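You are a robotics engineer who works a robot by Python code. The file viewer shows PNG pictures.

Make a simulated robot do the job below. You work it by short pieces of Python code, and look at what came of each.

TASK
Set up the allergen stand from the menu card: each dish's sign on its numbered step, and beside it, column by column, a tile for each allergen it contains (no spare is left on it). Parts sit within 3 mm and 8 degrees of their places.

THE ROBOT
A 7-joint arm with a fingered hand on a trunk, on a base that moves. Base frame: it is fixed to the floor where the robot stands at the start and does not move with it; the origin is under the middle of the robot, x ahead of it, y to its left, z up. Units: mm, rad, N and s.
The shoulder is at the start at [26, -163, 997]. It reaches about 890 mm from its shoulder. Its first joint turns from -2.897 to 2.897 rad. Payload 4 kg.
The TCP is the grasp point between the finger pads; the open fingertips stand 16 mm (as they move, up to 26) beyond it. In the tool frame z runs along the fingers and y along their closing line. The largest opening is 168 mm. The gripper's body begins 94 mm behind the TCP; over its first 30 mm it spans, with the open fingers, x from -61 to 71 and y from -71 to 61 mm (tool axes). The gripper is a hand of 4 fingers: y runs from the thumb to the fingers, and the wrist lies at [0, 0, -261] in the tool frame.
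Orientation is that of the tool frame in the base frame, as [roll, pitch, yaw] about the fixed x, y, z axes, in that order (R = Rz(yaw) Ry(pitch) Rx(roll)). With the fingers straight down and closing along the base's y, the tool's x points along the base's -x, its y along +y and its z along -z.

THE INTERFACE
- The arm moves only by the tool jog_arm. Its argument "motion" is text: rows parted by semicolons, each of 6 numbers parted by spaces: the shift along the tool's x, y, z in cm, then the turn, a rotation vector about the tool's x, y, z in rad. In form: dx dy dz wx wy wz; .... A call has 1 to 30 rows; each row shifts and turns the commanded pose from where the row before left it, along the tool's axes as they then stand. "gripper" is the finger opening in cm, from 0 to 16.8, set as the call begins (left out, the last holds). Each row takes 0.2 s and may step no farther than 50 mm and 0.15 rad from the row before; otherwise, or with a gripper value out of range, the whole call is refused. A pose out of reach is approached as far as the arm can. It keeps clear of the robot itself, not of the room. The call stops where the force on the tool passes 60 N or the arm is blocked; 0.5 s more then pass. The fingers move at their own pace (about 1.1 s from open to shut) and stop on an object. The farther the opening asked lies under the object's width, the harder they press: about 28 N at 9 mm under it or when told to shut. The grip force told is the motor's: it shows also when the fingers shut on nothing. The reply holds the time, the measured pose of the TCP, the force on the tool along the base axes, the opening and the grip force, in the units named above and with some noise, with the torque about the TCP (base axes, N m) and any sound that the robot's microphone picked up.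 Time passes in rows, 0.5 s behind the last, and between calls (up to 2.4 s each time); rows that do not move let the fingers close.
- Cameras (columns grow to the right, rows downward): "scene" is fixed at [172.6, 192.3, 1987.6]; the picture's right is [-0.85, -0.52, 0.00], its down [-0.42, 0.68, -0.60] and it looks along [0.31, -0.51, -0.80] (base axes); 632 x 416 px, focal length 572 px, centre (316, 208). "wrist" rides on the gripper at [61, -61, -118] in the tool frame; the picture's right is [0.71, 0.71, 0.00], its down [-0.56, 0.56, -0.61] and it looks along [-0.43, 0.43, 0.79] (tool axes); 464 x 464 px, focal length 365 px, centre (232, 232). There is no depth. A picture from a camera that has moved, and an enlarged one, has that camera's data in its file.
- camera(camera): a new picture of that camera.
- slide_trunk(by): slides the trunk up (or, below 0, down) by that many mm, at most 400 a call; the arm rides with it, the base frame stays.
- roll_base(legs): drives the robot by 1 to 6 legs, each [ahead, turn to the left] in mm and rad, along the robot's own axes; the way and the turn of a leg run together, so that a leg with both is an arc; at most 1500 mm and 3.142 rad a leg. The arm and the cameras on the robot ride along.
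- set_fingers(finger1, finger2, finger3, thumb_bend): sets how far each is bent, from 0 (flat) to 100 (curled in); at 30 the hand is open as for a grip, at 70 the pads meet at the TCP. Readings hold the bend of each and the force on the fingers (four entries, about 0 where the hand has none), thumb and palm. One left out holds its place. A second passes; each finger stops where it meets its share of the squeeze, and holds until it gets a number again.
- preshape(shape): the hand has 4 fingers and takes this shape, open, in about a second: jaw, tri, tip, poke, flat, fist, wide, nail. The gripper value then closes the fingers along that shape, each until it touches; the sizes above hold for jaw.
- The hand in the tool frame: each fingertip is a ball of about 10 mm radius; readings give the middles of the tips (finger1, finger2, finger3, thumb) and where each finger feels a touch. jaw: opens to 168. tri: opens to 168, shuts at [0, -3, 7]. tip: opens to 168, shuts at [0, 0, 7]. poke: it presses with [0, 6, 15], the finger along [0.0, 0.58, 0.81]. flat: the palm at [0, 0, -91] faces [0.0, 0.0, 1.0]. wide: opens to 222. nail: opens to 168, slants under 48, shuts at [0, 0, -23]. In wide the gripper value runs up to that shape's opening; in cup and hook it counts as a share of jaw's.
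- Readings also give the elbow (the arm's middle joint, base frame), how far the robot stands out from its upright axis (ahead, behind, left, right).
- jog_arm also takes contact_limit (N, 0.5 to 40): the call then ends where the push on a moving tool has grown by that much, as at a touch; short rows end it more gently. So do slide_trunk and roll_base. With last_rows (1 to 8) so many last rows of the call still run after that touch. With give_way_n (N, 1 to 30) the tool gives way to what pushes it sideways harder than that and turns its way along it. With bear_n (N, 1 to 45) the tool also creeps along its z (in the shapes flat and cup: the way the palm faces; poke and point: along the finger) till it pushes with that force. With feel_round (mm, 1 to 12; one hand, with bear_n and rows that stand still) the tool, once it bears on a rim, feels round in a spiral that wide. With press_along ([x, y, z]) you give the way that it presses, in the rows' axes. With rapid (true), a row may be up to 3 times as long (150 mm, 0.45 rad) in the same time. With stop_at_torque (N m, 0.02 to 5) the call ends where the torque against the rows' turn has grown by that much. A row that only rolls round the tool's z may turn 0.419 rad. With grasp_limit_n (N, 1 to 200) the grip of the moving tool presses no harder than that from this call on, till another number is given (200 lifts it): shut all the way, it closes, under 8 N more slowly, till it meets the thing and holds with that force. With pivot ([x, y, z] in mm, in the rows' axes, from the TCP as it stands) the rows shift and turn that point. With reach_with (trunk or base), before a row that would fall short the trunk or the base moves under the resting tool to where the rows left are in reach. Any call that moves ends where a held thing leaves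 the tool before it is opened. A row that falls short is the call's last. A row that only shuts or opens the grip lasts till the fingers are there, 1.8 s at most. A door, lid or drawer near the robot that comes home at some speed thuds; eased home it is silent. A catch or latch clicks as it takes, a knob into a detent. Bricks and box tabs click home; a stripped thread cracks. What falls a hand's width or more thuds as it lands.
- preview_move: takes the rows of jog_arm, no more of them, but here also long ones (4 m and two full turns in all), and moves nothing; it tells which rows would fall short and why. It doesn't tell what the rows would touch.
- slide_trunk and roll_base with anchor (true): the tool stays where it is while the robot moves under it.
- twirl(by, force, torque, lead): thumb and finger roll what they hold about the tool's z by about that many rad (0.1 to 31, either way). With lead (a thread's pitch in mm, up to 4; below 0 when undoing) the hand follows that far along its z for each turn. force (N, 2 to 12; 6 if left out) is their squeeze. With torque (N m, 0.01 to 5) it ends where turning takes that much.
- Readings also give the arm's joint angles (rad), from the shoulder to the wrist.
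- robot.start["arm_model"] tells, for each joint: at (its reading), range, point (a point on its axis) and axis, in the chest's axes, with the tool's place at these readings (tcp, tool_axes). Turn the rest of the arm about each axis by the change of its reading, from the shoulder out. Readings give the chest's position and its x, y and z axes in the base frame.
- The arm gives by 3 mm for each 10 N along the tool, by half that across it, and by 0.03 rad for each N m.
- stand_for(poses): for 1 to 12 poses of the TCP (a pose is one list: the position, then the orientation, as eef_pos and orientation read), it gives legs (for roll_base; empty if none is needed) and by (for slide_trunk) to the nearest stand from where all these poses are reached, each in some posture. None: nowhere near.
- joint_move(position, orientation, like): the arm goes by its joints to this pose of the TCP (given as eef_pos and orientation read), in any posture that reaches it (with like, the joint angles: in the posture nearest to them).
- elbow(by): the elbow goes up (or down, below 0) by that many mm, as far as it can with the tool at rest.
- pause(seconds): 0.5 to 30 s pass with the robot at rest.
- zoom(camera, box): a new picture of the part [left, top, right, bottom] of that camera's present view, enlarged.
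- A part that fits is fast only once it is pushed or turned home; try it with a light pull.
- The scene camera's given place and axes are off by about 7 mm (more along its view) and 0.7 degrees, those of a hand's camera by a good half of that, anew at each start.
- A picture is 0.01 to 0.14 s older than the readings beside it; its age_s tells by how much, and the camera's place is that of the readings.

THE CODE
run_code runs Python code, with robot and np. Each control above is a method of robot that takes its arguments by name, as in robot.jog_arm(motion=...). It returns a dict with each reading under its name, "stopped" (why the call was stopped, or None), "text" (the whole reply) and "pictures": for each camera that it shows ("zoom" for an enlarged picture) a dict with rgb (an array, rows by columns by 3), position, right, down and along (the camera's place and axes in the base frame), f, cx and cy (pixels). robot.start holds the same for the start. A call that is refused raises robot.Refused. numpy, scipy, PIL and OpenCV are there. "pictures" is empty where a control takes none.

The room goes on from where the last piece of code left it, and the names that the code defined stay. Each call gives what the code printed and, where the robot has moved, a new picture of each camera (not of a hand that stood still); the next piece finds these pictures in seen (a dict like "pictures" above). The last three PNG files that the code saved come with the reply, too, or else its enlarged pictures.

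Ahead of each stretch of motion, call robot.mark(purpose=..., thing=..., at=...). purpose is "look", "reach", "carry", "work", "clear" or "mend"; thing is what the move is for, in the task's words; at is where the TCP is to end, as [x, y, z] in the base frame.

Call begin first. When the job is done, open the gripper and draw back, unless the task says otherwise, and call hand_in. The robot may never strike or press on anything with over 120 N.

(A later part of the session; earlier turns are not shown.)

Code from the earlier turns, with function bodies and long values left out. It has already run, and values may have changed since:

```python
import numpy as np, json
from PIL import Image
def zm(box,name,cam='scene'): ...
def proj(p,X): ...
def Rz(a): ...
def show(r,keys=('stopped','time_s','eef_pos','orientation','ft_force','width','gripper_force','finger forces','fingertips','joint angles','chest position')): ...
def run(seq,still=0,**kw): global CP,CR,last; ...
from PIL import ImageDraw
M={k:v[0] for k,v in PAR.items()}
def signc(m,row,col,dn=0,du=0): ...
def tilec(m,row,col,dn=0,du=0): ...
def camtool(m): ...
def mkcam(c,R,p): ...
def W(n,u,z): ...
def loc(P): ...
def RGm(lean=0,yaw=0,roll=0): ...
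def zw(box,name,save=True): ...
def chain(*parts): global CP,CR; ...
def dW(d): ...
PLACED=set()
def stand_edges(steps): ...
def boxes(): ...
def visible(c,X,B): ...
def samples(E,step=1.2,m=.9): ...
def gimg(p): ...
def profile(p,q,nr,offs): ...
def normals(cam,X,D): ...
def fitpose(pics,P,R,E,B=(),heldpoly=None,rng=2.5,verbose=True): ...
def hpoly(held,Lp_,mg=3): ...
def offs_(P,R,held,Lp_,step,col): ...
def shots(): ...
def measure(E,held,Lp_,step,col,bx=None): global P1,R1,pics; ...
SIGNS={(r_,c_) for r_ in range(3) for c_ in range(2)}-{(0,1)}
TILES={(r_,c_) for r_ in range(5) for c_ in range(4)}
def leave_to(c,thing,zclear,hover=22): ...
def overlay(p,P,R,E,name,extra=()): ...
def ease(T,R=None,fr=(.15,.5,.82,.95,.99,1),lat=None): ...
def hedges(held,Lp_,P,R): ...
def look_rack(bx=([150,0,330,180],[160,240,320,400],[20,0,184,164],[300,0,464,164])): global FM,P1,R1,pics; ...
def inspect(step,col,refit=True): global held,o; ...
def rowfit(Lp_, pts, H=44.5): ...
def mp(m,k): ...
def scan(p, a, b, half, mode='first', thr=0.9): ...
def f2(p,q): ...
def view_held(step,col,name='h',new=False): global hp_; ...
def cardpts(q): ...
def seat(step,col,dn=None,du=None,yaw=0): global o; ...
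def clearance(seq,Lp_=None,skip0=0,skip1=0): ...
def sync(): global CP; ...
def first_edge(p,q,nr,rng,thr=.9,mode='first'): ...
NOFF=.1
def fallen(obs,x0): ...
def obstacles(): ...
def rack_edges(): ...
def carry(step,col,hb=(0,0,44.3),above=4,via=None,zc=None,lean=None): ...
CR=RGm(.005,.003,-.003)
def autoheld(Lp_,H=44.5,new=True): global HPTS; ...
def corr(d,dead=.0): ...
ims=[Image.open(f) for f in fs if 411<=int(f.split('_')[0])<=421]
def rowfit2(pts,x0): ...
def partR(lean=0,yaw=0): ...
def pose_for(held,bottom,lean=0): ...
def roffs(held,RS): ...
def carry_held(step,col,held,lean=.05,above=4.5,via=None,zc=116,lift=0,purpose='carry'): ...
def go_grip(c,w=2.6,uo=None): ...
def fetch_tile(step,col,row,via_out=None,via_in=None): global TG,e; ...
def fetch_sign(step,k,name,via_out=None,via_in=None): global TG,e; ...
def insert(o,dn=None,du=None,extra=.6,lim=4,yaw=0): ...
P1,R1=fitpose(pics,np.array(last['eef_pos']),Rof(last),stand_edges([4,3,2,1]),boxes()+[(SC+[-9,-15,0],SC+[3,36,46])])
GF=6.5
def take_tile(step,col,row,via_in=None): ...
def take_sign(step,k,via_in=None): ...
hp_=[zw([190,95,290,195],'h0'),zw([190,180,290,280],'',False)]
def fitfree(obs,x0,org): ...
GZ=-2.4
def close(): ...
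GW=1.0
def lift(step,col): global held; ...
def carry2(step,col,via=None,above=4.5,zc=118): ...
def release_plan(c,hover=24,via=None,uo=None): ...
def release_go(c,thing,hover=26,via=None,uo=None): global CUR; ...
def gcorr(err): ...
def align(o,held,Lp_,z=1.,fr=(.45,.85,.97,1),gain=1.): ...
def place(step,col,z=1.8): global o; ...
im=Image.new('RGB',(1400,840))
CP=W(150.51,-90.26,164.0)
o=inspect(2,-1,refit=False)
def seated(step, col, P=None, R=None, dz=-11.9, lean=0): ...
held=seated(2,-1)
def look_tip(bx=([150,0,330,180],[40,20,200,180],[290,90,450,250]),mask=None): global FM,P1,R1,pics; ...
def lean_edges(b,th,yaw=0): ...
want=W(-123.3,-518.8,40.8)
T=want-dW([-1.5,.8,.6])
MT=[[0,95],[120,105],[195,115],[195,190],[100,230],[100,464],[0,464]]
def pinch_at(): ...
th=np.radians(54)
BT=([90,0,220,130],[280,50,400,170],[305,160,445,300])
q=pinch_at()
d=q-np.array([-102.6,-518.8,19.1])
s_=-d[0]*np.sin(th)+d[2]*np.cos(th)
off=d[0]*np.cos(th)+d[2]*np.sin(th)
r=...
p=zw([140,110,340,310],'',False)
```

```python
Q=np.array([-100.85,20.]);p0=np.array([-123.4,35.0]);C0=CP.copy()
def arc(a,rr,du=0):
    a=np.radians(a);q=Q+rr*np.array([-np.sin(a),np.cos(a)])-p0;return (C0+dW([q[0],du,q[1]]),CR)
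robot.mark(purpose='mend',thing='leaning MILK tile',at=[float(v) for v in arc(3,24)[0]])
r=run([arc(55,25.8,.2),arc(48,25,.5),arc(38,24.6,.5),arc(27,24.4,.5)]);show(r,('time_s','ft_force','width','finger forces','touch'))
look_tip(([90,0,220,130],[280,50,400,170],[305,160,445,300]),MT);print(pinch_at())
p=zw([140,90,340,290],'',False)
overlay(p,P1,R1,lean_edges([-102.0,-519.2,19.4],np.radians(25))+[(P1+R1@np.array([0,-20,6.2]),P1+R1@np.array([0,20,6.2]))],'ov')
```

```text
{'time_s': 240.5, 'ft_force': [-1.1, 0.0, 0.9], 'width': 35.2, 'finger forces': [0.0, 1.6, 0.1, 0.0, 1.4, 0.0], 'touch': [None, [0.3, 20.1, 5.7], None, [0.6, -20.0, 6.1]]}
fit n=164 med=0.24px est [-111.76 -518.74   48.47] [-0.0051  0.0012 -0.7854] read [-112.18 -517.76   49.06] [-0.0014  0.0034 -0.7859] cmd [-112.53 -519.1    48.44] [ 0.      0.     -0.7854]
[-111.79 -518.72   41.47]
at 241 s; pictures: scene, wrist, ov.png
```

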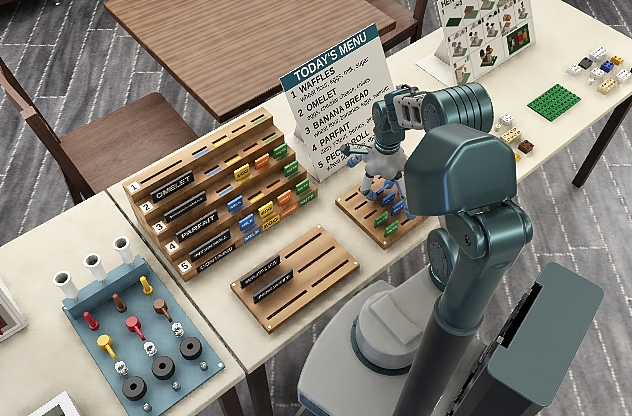

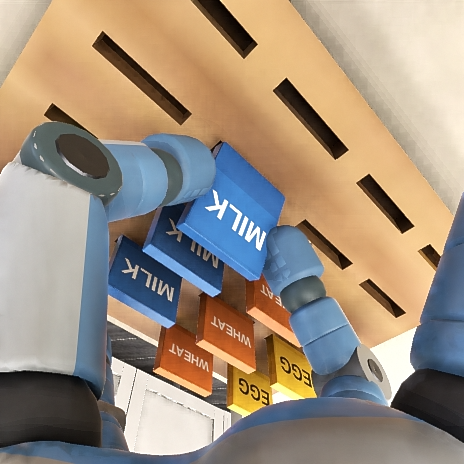

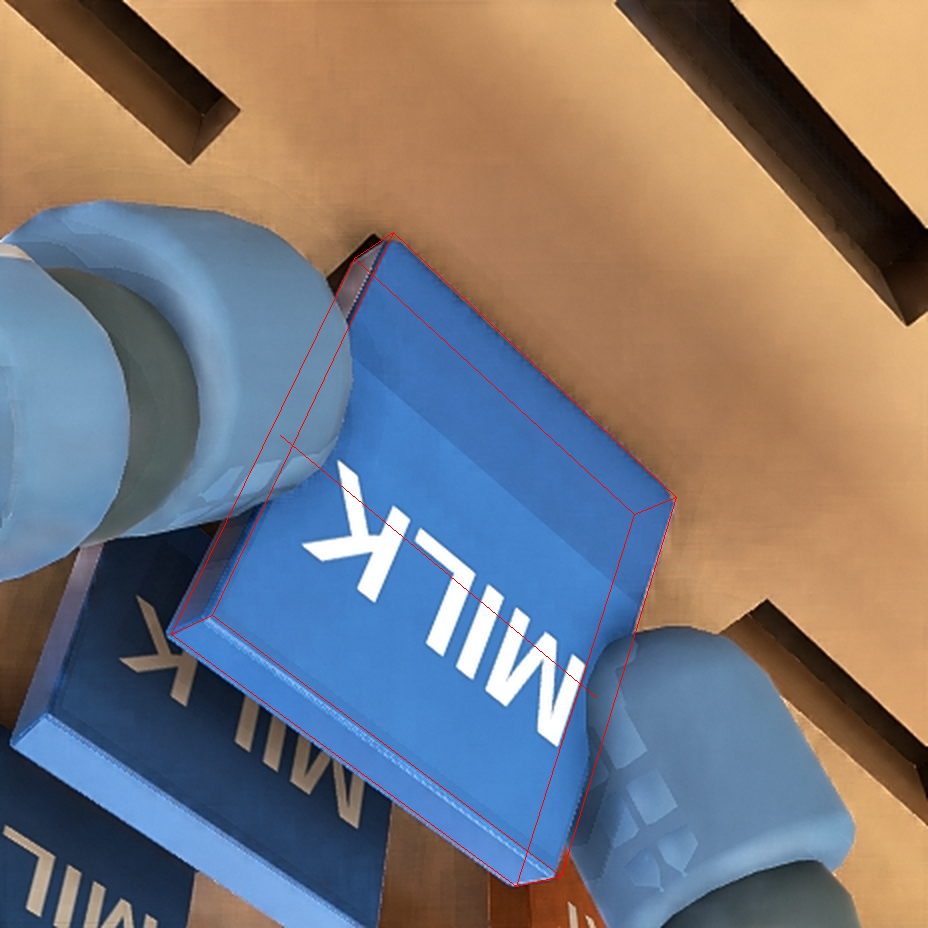

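```python
p0=np.array([-111.8,42.27]);C0=CP.copy()
def pp(n,z,du=-.3): return (C0+dW([n-p0[0],du,z-p0[1]]),CR)
r=run([pp(-113.0,43.0,-.1),pp(-115.2,42.7),pp(-115.0,40.6),pp(-114.2,39.0)]);show(r,('time_s','ft_force','width','finger forces','touch'))
look_tip(([90,0,220,130],[280,50,400,170],[305,160,445,300]),MT);print(pinch_at())
p=zw([140,90,340,290],'',False)
overlay(p,P1,R1,lean_edges([-103.5,-519.2,16.9],np.radians(25))+[(P1+R1@np.array([0,-20,6.2]),P1+R1@np.array([0,20,6.2]))],'ov')
```

```text
{'time_s': 241.6, 'ft_force': [-0.5, -1.3, 0.6], 'width': 34.8, 'finger forces': [0.1, 2.2, 0.0, 0.1, 2.0, 0.1], 'touch': [None, [0.3, 20.1, 5.1], None, [0.5, -20.3, 5.4]]}
fit n=170 med=0.25px est [-115.88 -518.87   44.65] [-0.0047  0.0015 -0.7858] read [-116.47 -518.79   45.46] [-0.0014  0.0034 -0.7859] cmd [-114.93 -519.4    45.17] [ 0.      0.     -0.7854]
[-115.91 -518.85   37.65]
at 242 s; pictures: scene, wrist, ov.png
```

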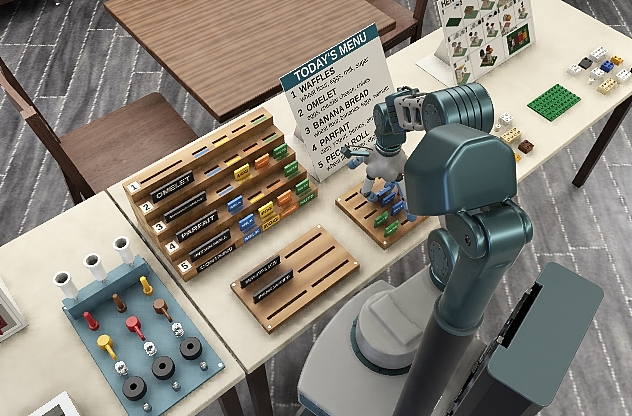

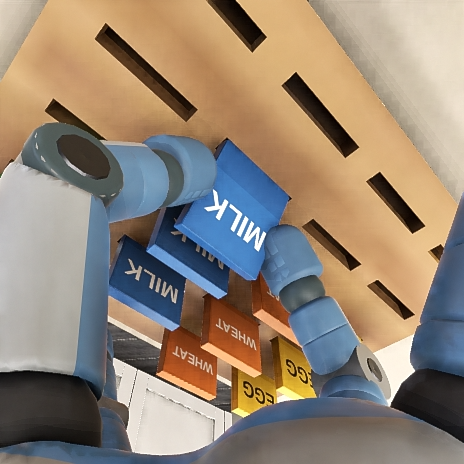

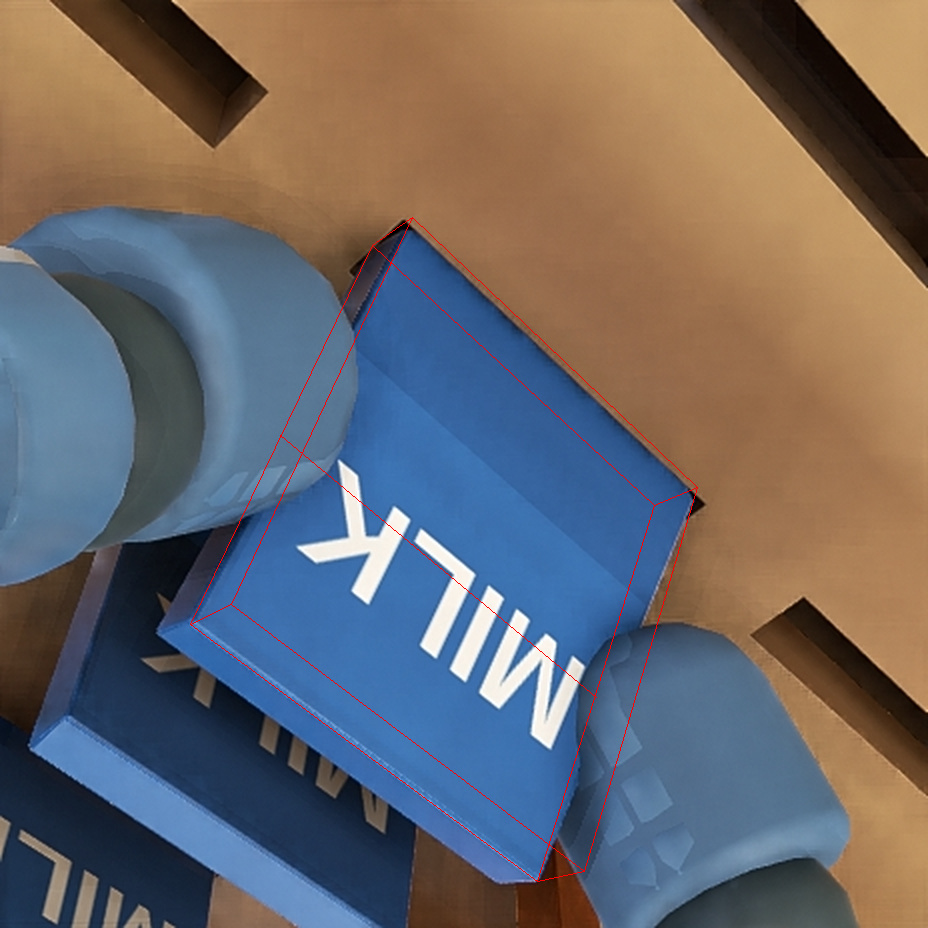

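```python
p0=np.array([-115.9,38.45]);C0=CP.copy()
r=run([pp(-114.0,38.7,0),pp(-111.0,38.2,0),pp(-108.5,36.8,0),pp(-106.4,35.0,0),pp(-105.8,33.8,0)]);show(r,('time_s','ft_force','width','finger forces','touch'))
look_tip(([90,0,220,130],[280,50,400,170],[305,160,445,300]),MT);print(pinch_at())
p=zw([140,90,340,290],'',False)
overlay(p,P1,R1,lean_edges([-104.3,-519.2,9],np.radians(1))+[(P1+R1@np.array([0,-20,6.2]),P1+R1@np.array([0,20,6.2]))],'ov')
```

```text
{'time_s': 242.9, 'ft_force': [-0.3, 0.2, 0.0], 'width': 34.8, 'finger forces': [0.0, 2.1, 0.1, 0.0, 2.0, 0.1], 'touch': [None, [-0.1, 20.2, 5.3], None, [0.6, -18.9, 5.8]]}
fit n=135 med=0.24px est [-106.12 -518.99   40.41] [-0.0039  0.0026 -0.7865] read [-106.77 -518.14   39.96] [-0.0033  0.0026 -0.7859] cmd [-104.83 -519.4    40.52] [ 0.      0.     -0.7854]
[-106.14 -518.96   33.41]
at 243 s; pictures: scene, wrist, ov.png
```

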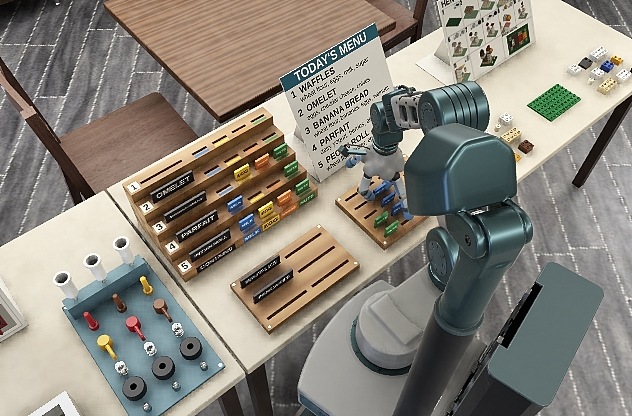

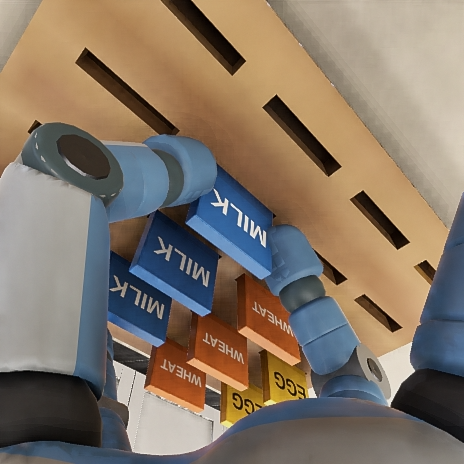

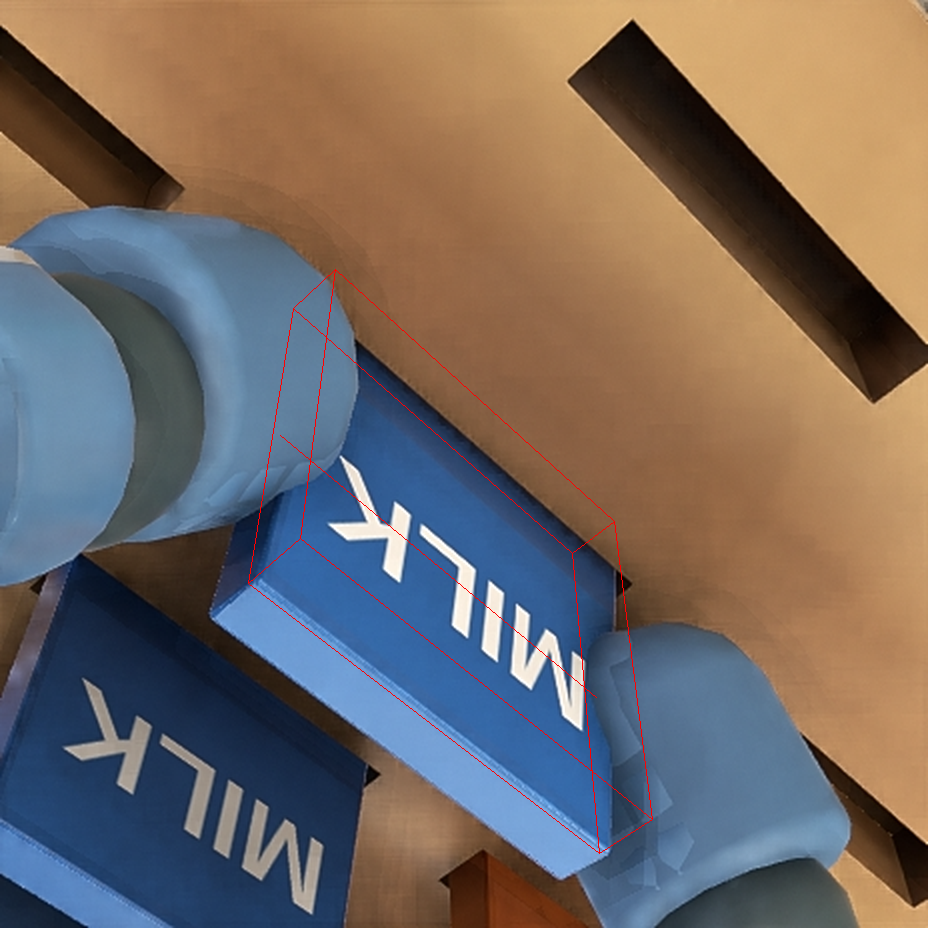

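```python
r=run([(CP+dW([1.4,0,-.4]),CR),(CP+dW([2.0,0,-.8]),CR)]);show(r,('time_s','ft_force','width','finger forces'))
LEANING=False;TILES.add((3,1))
TG=tilec(M,3,1)
robot.mark(purpose='mend',thing='MILK tile',at=[float(v) for v in W(TG[0],TG[1],90)])
Rm=Rz(-np.pi/8)@RGm()
seq=[(CP,CR)]+chain(([CP+[0,0,30]],None,dict(acc=9,v1=14)),([W(TG[0]+.7,TG[1]-1,90)],Rm,dict(v0=10,nmin=3)))
r=run(seq,gripper=5.4);show(r,('time_s','ft_force','width','finger forces'))
assert max(r['finger forces'])<.4
r=robot.preshape(shape='jaw');last=r;show(r,('time_s','eef_pos','width','fingertips'))
```

```text
{'time_s': 243.7, 'ft_force': [-0.3, -0.8, 0.2], 'width': 34.8, 'finger forces': [0.1, 2.3, 0.0, 0.0, 1.9, 0.1]}
{'time_s': 246.7, 'ft_force': [1.4, 0.4, 0.3], 'width': 53.7, 'finger forces': [0.0, 0.0, 0.0, 0.0, 0.1, 0.0]}
{'time_s': 247.6, 'eef_pos': [495.8, -672.0, 890.4], 'width': 167.9, 'fingertips': [[94.8, 0.2, 5.2], [0.2, 91.6, 6.5], [-94.2, 0.0, 6.7], [-0.3, -93.3, 6.6]]}
at 248 s; pictures: scene, wrist
```

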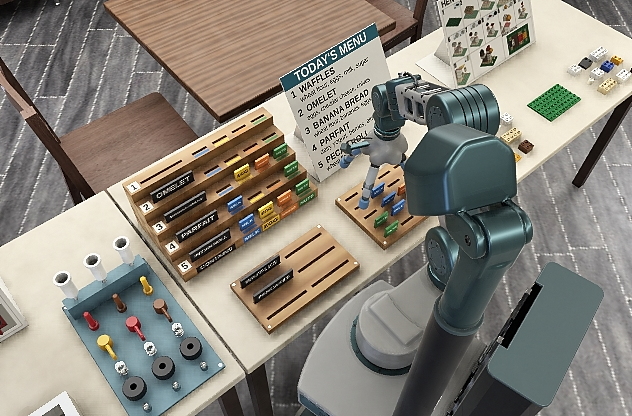

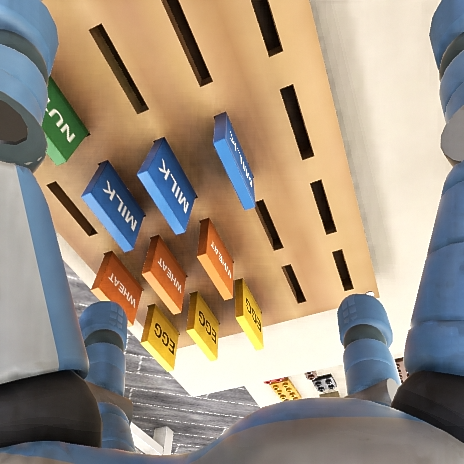

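```python
look_tip(([70,0,230,140],[240,10,380,170],[240,160,380,300]))
p=zw([120,90,280,250],'',False)
E=lean_edges([TG[0],TG[1],8.1],0)+lean_edges([tilec(M,2,1)[0],TG[1],8.1],0)
overlay(p,P1,R1,E,'ov')
```

```text
fit n=287 med=0.24px est [-104.34 -518.37   89.81] [ 0.0067  0.0047 -0.3918] read [-104.68 -517.74   89.96] [ 0.003   0.0027 -0.3919] cmd [-103.79 -520.15   90.  ] [ 0.      0.     -0.3927]
at 248 s; pictures: ov.png
```

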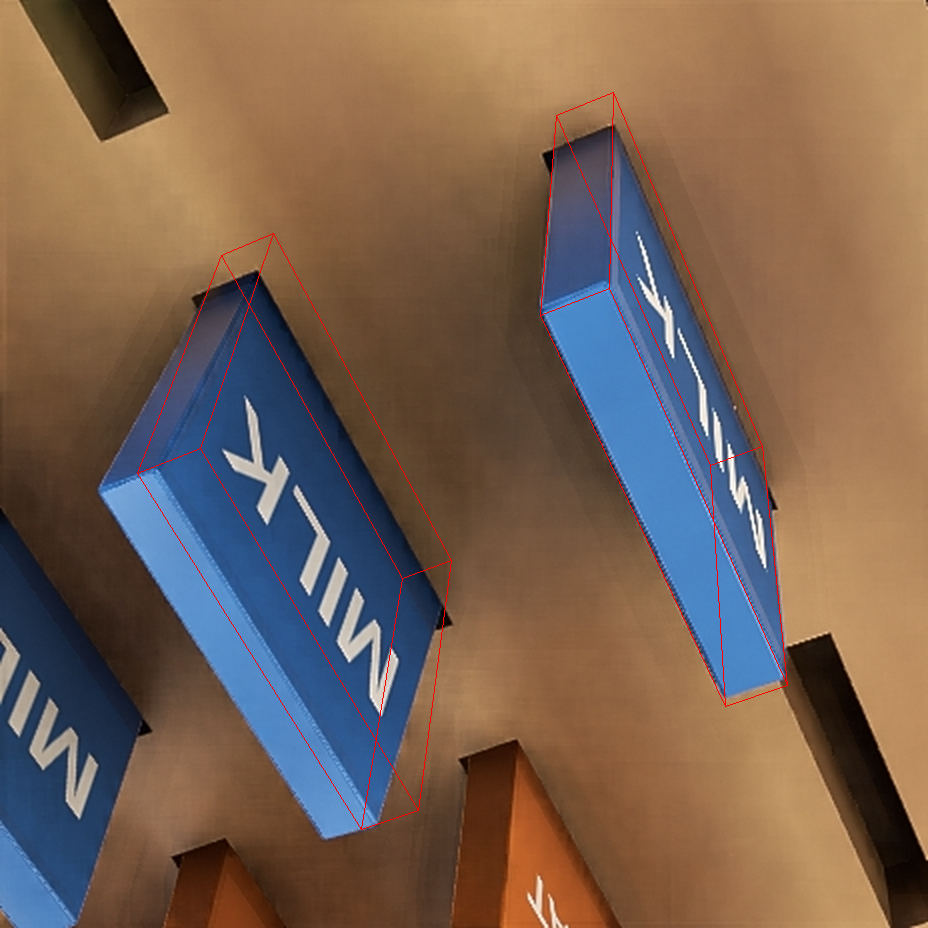

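```python
CUR='MILK tile'
want=W(TG[0]-NOFF,TG[1]+.5,TG[2]+GZ);T=want-dW([-.9,1.0,.1])
robot.mark(purpose='reach',thing=CUR,at=[float(v) for v in want])
seq=ease(T,RGm(),fr=(.02,.07,.14,.24,.38,.58,.8,.95,1),lat=(.12,.35,.62,.87,1,1,1,1,1))
r=run(seq,gripper=2.6,grasp_limit_n=GF);show(r,('time_s','ft_force','width','finger forces'))
look_rack();e=loc(P1)-loc(want);print('err',e)
assert max(r['finger forces'])<1
take_tile(2,0,3)
```

```text
{'time_s': 249.9, 'ft_force': [1.0, 0.2, 0.6], 'width': 27.5, 'finger forces': [0.1, 0.0, 0.0, 0.0, 0.0, 0.0]}
fit n=184 med=0.25px est [-104.3  -518.34   49.73] [-0.0067 -0.0005 -0.0022] read [-103.96 -516.44   48.96] [-0.0068  0.0011 -0.0019] cmd [-103.69 -519.65   50.18] [ 0.  0. -0.]
err [ 0.29  0.31 -0.55]
grip 251.1 14.3 7.1 [3.7, 5.2, 5.3, 3.7] [[9.3, -5.1, 5.6], [-6.2, 9.2, 5.2], [-9.7, 4.9, 4.4], [4.8, -9.2, 4.8]] [[14.2, -0.5, 4.5], [-0.3, 14.1, 4.8], [-15.3, 0.1, 5.3], [0.2, -13.8, 7.0]] [-0.2, 0.5, -0.3]
lifted {'time_s': 252.5, 'width': 14.3, 'finger forces': [3.8, 5.3, 5.2, 0.1, 3.7, 0.0], 'ft_force': [0.4, -1.3, -0.3], 'touch': [[9.5, -5.7, 5.1], [-5.3, 8.7, 5.8], [-9.2, 5.5, 4.8], [5.6, -9.4, 5.1]]}
bottom x [435.0, 435.0, 435.0, 432.0, 432.0, 432.0, 432.0] rows [np.float64(134.2), np.float64(265.2), np.float64(181.9)] sides 3
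held [-0.073, 0.309, 3.254, -0.023, -0.006, 0.001] res [-0.0, 0.0, -0.1, 0.0, -0.7, 0.3, 0.4]
clear [('(3, 1)', np.float64(7.5)), ('(3, 2)', np.float64(8.0)), ('step2', np.float64(9.1))] card 58.7
17 {'time_s': 256.4, 'width': 14.5, 'finger forces': [4.1, 5.7, 5.3, 0.1, 4.4, 0.1], 'ft_force': [0.8, -0.4, -0.5], 'chest position': [218.9, -290.4, 1076.5]}
bottom x [438.0, 438.0, 438.0, 438.0, 438.0, 435.0, 435.0] rows [np.float64(134.2), np.float64(265.5), np.float64(184.1)] sides 3
held [0.199, -0.515, 2.979, -0.003, -0.004, -0.005] res [-0.0, 0.0, -0.1, 0.0, 2.4, -0.9, -1.5]
fit n=270 med=0.21px est [ 151.17 -193.59  168.87] [ 0.0466  0.0008 -0.0014] read [ 151.06 -194.28  167.86] [ 0.0485  0.0038 -0.0035] cmd [ 151.33 -195.45  170.45] [ 0.055  -0.0001  0.0022]
t 256.4 F [0.8, -0.4, -0.5] offs [[0.91, 0.16, 2.29], [0.78, 0.16, 2.32], [0.65, 0.17, 2.35]]
at 256 s; pictures: scene, wrist, h.png
```

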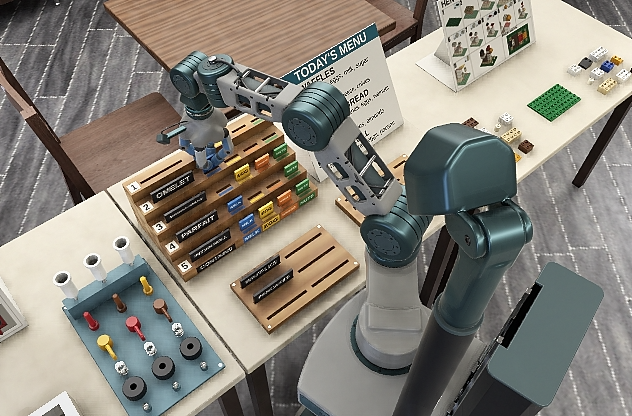

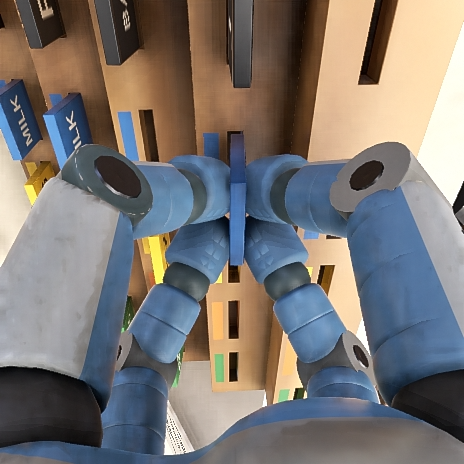

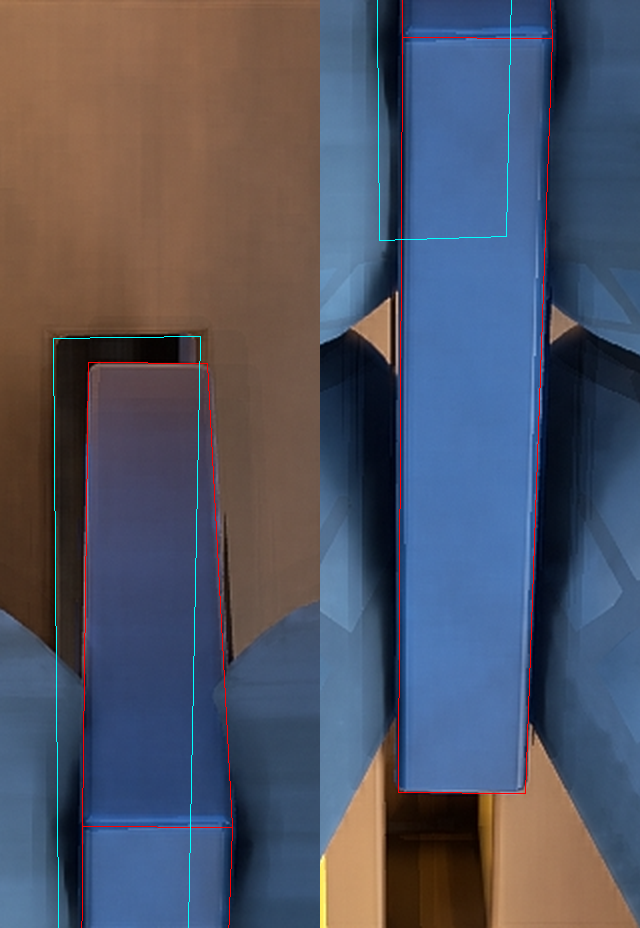

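```python
def place(step,col,z=1.8):
    global o
    Lp_=110 if col<0 else 40
    if abs(o[1,0])>.9 or abs(o[1,1])>1. or abs(o[0,0]-o[2,0])>.8:
        e0=loc(P1)-loc(CP)
        run(align(o,held,Lp_,z=min(z+abs(o[0,2]-o[2,2])/2,o[1,2]),fr=(.6,.95,1),gain=.75));o=inspect(step,col);print('est-cmd',np.round(e0,2),np.round(loc(P1)-loc(CP),2));view_held(step,col,'h2')
        if max(abs(o[1,0]),abs(o[1,1]))>1.2: return False
    e0=loc(P1)-loc(CP)
    return seat(step,col,dn=-o[1,0]*.7+.2*(e0[0]+1),du=-o[1,1]*.75+.3*(e0[1]-.6),yaw=(o[0,0]-o[2,0])/Lp_)
print(place(2,0)); print(last['finger forces'],last['touch'])
```

```text
{'time_s': 258.0, 'ft_force': [-0.2, -0.3, -0.4], 'width': 14.6, 'finger forces': [3.7, 6.1, 5.5, 0.1, 4.3, 0.1]}
fit n=243 med=0.23px est [ 150.29 -194.46  153.96] [0.0467 0.0008 0.0076] read [ 150.24 -195.61  153.56] [0.0471 0.0012 0.0086] cmd [ 150.96 -195.19  155.53] [0.055  0.0001 0.0087]
t 258.0 F [-0.2, -0.3, -0.4] offs [[-0.13, -0.69, -12.62], [-0.09, -0.69, -12.59], [-0.04, -0.69, -12.55]]
est-cmd [-0.16  1.86 -1.58] [-0.67  0.73 -1.57]
True
[3.7, 6.1, 5.5, 0.1, 4.3, 0.1] [[9.2, -5.5, 4.9], [-5.2, 9.6, 6.1], [-8.7, 5.1, 5.3], [5.0, -9.0, 4.2]]
at 258 s; pictures: scene, wrist, seat.png
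```

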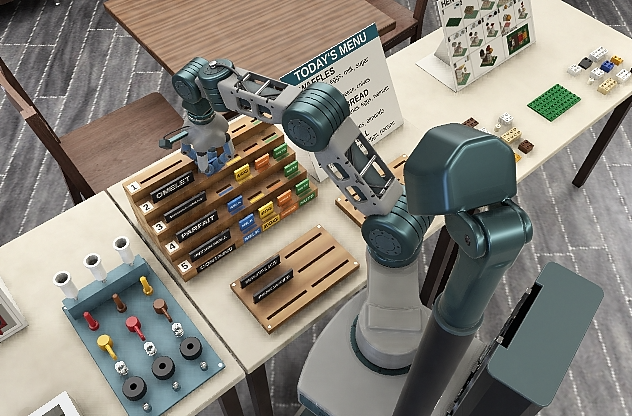

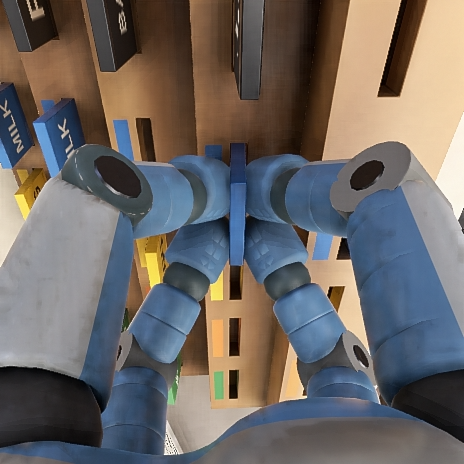

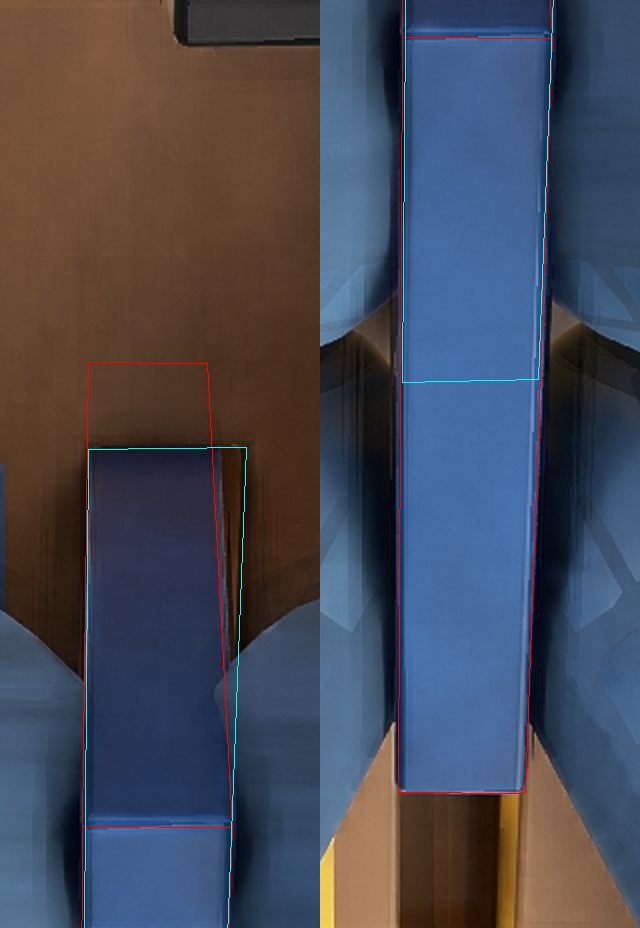

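```python
EPL=np.array([-.6,1.2,-.8])
fetch_tile(2,1,2,via_in=[W(0,-380,170)])
```

```text
clear [('(2, 0)', np.float64(8.1)), ('step1', np.float64(15.9)), ('rack(2, 3)', np.float64(16.6))] card 46.3
{'time_s': 262.7, 'ft_force': [-0.4, 0.2, -0.3], 'width': 23.0, 'finger forces': [0.0, 0.0, 0.1, 0.0, 0.0, 0.0], 'chest position': [219.5, -290.9, 1075.6]}
fit n=206 med=0.26px est [-142.44 -636.83   76.38] [-0.0043  0.0019  0.002 ] read [-142.9  -635.29   76.26] [-0.0025  0.004   0.0011] cmd [-139.84 -636.49   77.18] [0. 0. 0.]
fit n=139 med=0.42px est [-140.37 -635.57   50.98] [0.0041 0.0012 0.0043] read [-140.82 -634.9    50.26] [-0.0025  0.004   0.0011] cmd [-138.58 -635.55   50.78] [0. 0. 0.]
err [ 0.27 -0.08  0.7 ] est-cmd before [-2.6  -0.34 -0.8 ] after [-1.79 -0.02  0.2 ] F [-0.5, -1.1, -0.7] [0.1, 0.0, 0.0, 0.0, 0.0, 0.1]
grip 265.0 17.9 6.3 [3.2, 4.6, 4.4, 3.4] [[8.9, -5.1, 4.9], [-5.1, 9.1, 4.9], [-10.3, 4.7, 4.5], [4.0, -10.0, 4.7]] [[15.0, 0.2, 5.7], [-0.2, 13.7, 4.5], [-14.8, 0.5, 4.6], [0.5, -15.7, 5.2]] [-0.4, -0.1, -0.3]
lifted {'time_s': 266.4, 'width': 17.8, 'finger forces': [3.3, 4.5, 4.4, 0.0, 3.3, 0.1], 'ft_force': [0.4, 0.2, 1.1], 'touch': [[9.3, -4.9, 4.8], [-5.8, 9.2, 4.6], [-10.2, 4.2, 5.4], [5.2, -9.3, 4.6]]}
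bottom x [429.0, 434.0, 421.0, 418.0, 421.0, 421.0] rows [np.float64(131.2), np.float64(261.7), np.float64(179.0)] sides 3
held [-0.39, 0.757, 1.736, -0.014, -0.006, 0.011] res [-0.0, 0.0, -0.1, 0.0, -0.5, 0.2, 0.3]
clear [('step2', np.float64(12.2)), ('step1', np.float64(15.2)), ('(3, 2)', np.float64(15.8))] card 60.4
18 {'time_s': 270.5, 'width': 18.0, 'finger forces': [3.6, 4.9, 4.9, 0.1, 3.5, 0.0], 'ft_force': [-0.6, 0.1, -0.5], 'chest position': [217.8, -288.1, 1077.0]}
bottom x [413.0, 413.0, 413.0, 413.0, 414.0, 414.0, 414.0, 414.0, 414.0] rows [np.float64(132.5), np.float64(262.6), np.float64(179.2)] sides 3
held [0.008, 0.727, 2.052, -0.025, 0.012, 0.009] res [0.0, 0.0, -0.1, 0.0, 0.6, -0.3, -0.4]
fit n=254 med=0.26px est [ 149.79 -253.67  173.7 ] [ 0.0472  0.0039 -0.009 ] read [ 150.45 -253.74  173.06] [ 0.0478  0.0043 -0.0094] cmd [ 151.05 -253.71  173.09] [ 0.055   0.0002 -0.0055]
t 270.5 F [-0.6, 0.1, -0.5] offs [[-1.4, -1.55, 5.76], [-1.42, -1.55, 6.2], [-1.45, -1.54, 6.63]]
at 271 s; pictures: scene, wrist, h.png
```

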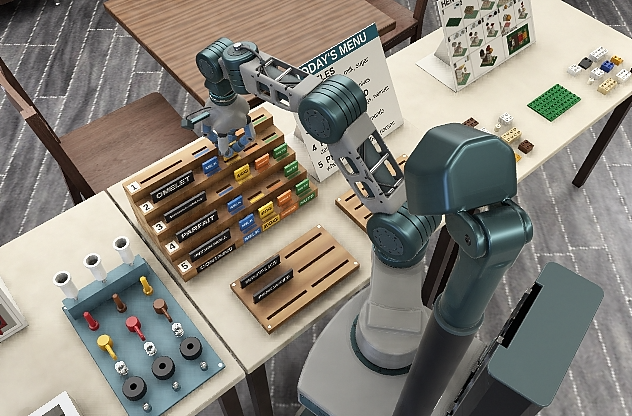

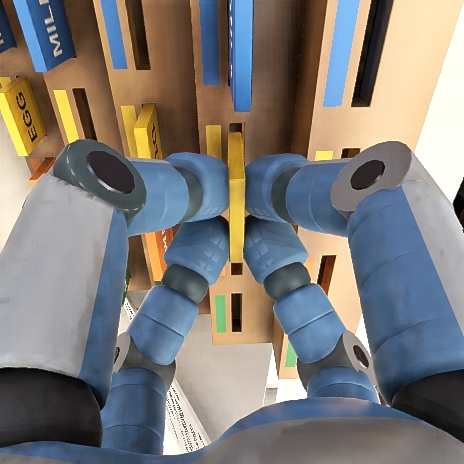

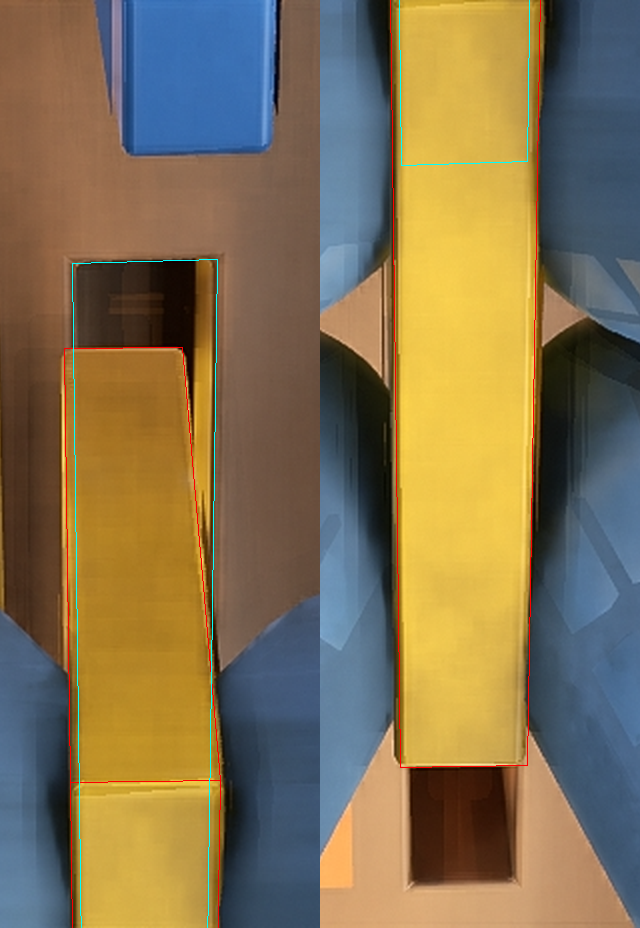

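```python
print(place(2,1)); print(last['finger forces'],last['touch'])
```

```text
bottom x [415.0, 415.0, 415.0, 415.0, 415.0, 415.0, 414.0, 414.0, 414.0, 414.0] rows [np.float64(132.5), np.float64(262.6), np.float64(179.2)] sides 3
held [-0.029, 0.728, 2.054, -0.025, 0.009, 0.012] res [0.0, 0.0, -0.1, 0.0, -0.2, 0.1, 0.1]
fit n=254 med=0.25px est [ 151.34 -252.1   168.19] [ 0.0471  0.004  -0.0088] read [ 151.74 -253.19  167.46] [ 0.0478  0.0043 -0.0094] cmd [ 152.05 -252.97  169.13] [ 0.055   0.0002 -0.0043]
t 271.3 F [-0.4, 0.4, -0.2] offs [[0.18, 0.03, 0.27], [0.22, 0.03, 0.7], [0.27, 0.03, 1.13]]
est-cmd [-1.26  0.04  0.61] [-0.71  0.87 -0.94]
{'time_s': 272.6, 'ft_force': [0.6, -1.4, 2.2], 'width': 17.7, 'finger forces': [4.2, 5.5, 4.9, 0.0, 4.3, 0.1]}
fit n=268 med=0.25px est [ 151.19 -253.16  155.35] [ 0.0468  0.0031 -0.0087] read [ 151.62 -253.76  155.06] [ 0.0457  0.0036 -0.0094] cmd [ 151.95 -252.91  155.83] [ 0.055   0.0001 -0.0065]
t 272.6 F [0.6, -1.4, 2.2] offs [[0.02, -1.08, -12.6], [0.06, -1.07, -12.15], [0.11, -1.06, -11.7]]
est-cmd [-0.71  0.87 -0.94] [-0.76 -0.25 -0.48]
True
[4.2, 5.5, 4.9, 0.0, 4.3, 0.1] [[9.7, -5.1, 5.0], [-4.5, 9.1, 6.0], [-9.9, 5.6, 5.5], [5.3, -9.9, 5.5]]
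at 273 s; pictures: scene, wrist, h2.png, seat.png
```

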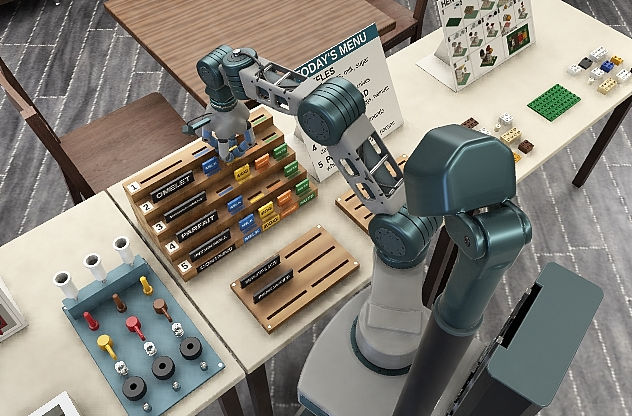

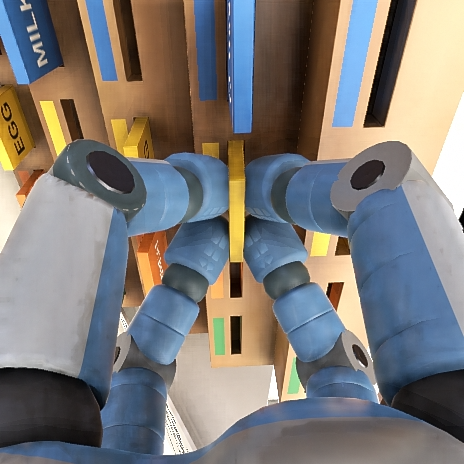

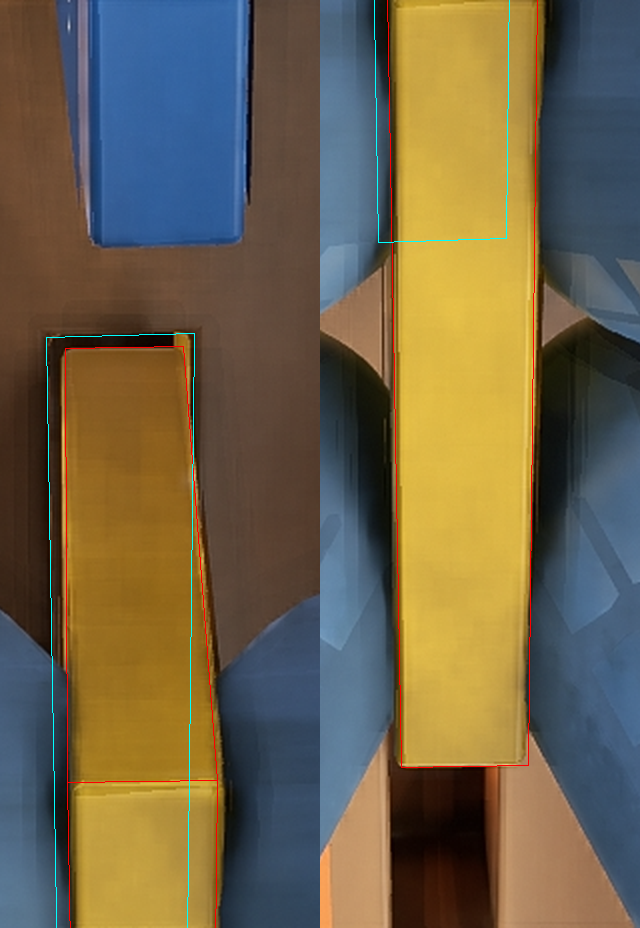

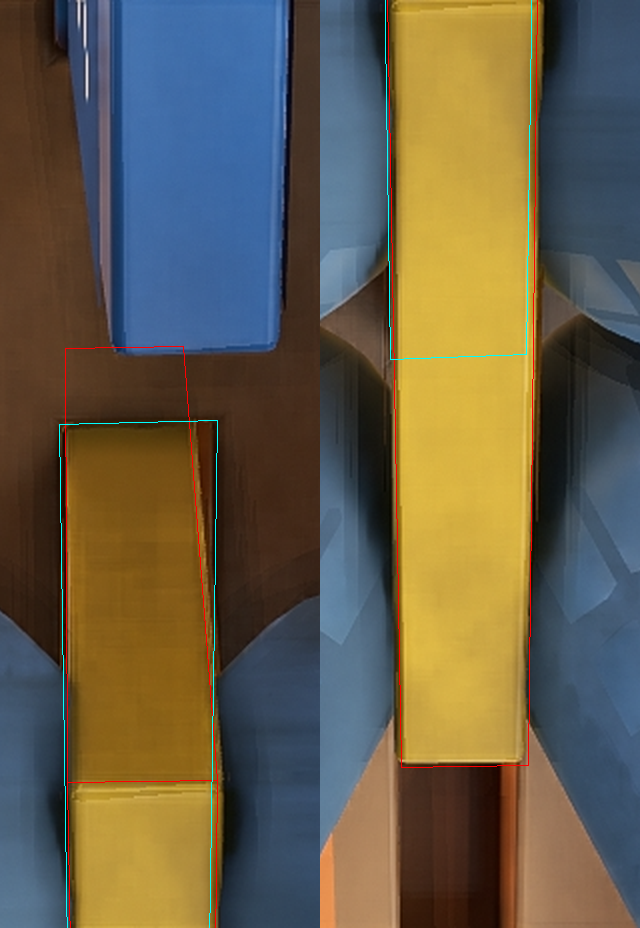

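```python
def close(gw=None,gf=None):
    r=run([],still=1,gripper=GW if gw is None else gw,grasp_limit_n=GF if gf is None else gf)
    ff=np.array(r['finger forces'])[[0,1,2,4]]
    print('grip',r['time_s'],r['width'],r['gripper_force'],ff.tolist(),r.get('touch'),r['fingertips'],r['ft_force']);return ff.min()>2. and 9<r['width']<19.5
TG=signc(M,2,0);assert (2,0) in SIGNS
release_go(TG,'WAFFLES sign',uo=-.2);look_rack()
assert np.abs(loc(P1)-loc(last['eef_pos'])).max()<3.5
e=go_grip(TG,w=2.8,uo=-.2)
assert abs(e[0])<1.4 and abs(e[1])<2.2 and -2<e[2]<1.6,'offset'
assert close(0,8.5)
SIGNS.discard((2,0));lift(1,-1)
ims=[]
for p in hp_[:2]:
    ct,Rc=camtool(M);cam=mkcam(ct,Rc,p);im=Image.fromarray(p['rgb']).resize((928,928),Image.LANCZOS);d=ImageDraw.Draw(im)
    for s in hedges(held,110,np.zeros(3),np.eye(3)): d.line([tuple(v) for v in proj(cam,np.array(s))*2],fill='red')
    ims.append(im.crop((290,0,610,928)))
im=Image.new('RGB',(640,928));im.paste(ims[0],(0,0));im.paste(ims[1],(320,0));im.save('h.png')
```

```text
clear [('(2, 1)', np.float64(12.5)), ('(2, 0)', np.float64(16.2)), ('rack(2, 0)', np.float64(16.5))] card 124.2
{'time_s': 276.2, 'ft_force': [0.0, 0.2, 0.3], 'width': 20.8, 'finger forces': [0.4, 0.4, 0.2, 0.0, 0.2, 0.0], 'chest position': [219.1, -289.7, 1072.8]}
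Traceback (most recent call last):
  File "code129", line 7, in <module>
    release_go(TG,'WAFFLES sign',uo=-.2);look_rack()
    ~~~~~~~~~~^^^^^^^^^^^^^^^^^^^^^^^^^^
  File "code100", line 12, in release_go
    assert max(r['finger forces'])<.35 and not r['stopped'];return r
           ^^^^^^^^^^^^^^^^^^^^^^^^^^^^^^^^^^^^^^^^^^^^^^^^
AssertionError
at 276 s; pictures: scene, wrist
```

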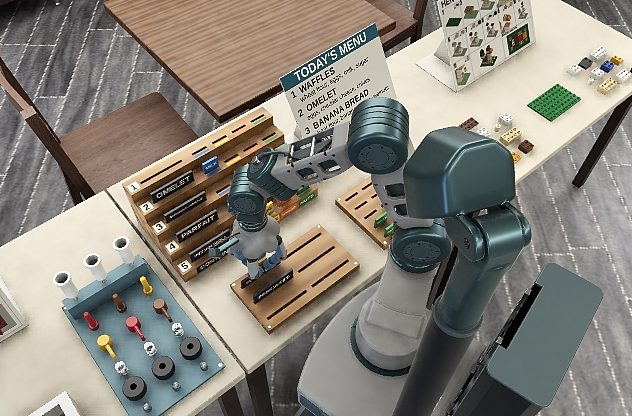

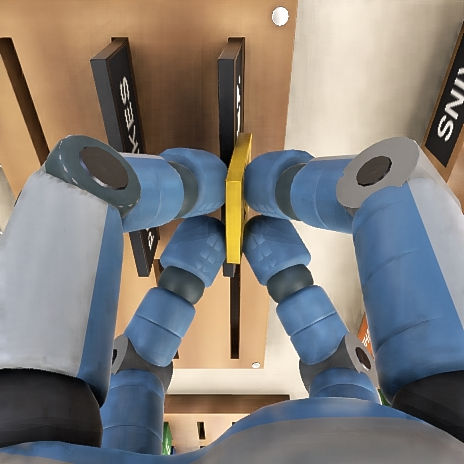

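```python
PLACED.discard((2,1))
print(last['text'])
look_rack()
a=zw([180,20,300,140],'a',False);b=zw([170,120,310,290],'b',False)
im=Image.new('RGB',(1856,928))
for k,p in enumerate((a,b)): im.paste(Image.fromarray(p['rgb']).resize((928,928),Image.LANCZOS),(928*k,0))
im.save('ab.png')
zm([225,235,305,305],'s1')
```

```text
time_s: 276.2
eef_pos: [616.4, -317.5, 877.8]
orientation: [-3.137, 0.001, 0.454]
ft_force: [0.0, 0.2, 0.3]
torque: [0.0, -0.01, -0.05]
width: 20.8
gripper_force: 0.0
shape: jaw
bend: [67.0, 67.0, 66.0, 65.0]
finger forces: [0.4, 0.4, 0.2, 0.0, 0.2, 0.0]
fingertips: [[16.4, -0.1, 4.3], [0.4, 15.3, 6.2], [-17.5, 0.7, 6.4], [0.2, -18.0, 5.5]]
touch: [-, [-6.0, 10.0, 6.4], -, [5.3, -11.3, 3.8]]
joint angles: [1.283, -1.801, 0.279, 2.072, -0.005, 0.792, 1.548]
elbow: [405.3, -414.7, 1314.1]
joints allow a turn about the tool's z of: [1.396, -4.538]
trunk travel left (down, up): [-561.0, 29.0]
robot x, y, heading: [219.7, -288.3, -0.087]
stands out: [462.0, 262.0, 267.0, 267.0]
chest position: [219.1, -289.7, 1072.8]
chest axes: [[0.9959, -0.0908, 0.0001], [0.0908, 0.9959, 0.0001], [-0.0001, -0.0001, 1.0]]
fit n=72 med=0.43px est [-105.1  -143.6    77.59] [-0.0067  0.0011 -0.0059] read [-104.53 -143.29   77.36] [-0.0039  0.0025 -0.0039] cmd [-104.89 -144.84   77.02] [ 0. -0.  0.]
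s1 (416, 632, 3) {'position': array([ 172.6,  192.3, 1987.6]), 'right': array([-0.8541, -0.5202,  0.    ]), 'down': array([-0.4167,  0.6842, -0.5985]), 'along': array([ 0.3113, -0.5112, -0.8011]), 'f': 3396.2, 'cx': 619.1, 'cy': -160.5, 'age_s': 0.066}
at 276 s; pictures: ab.png, s1.png
```

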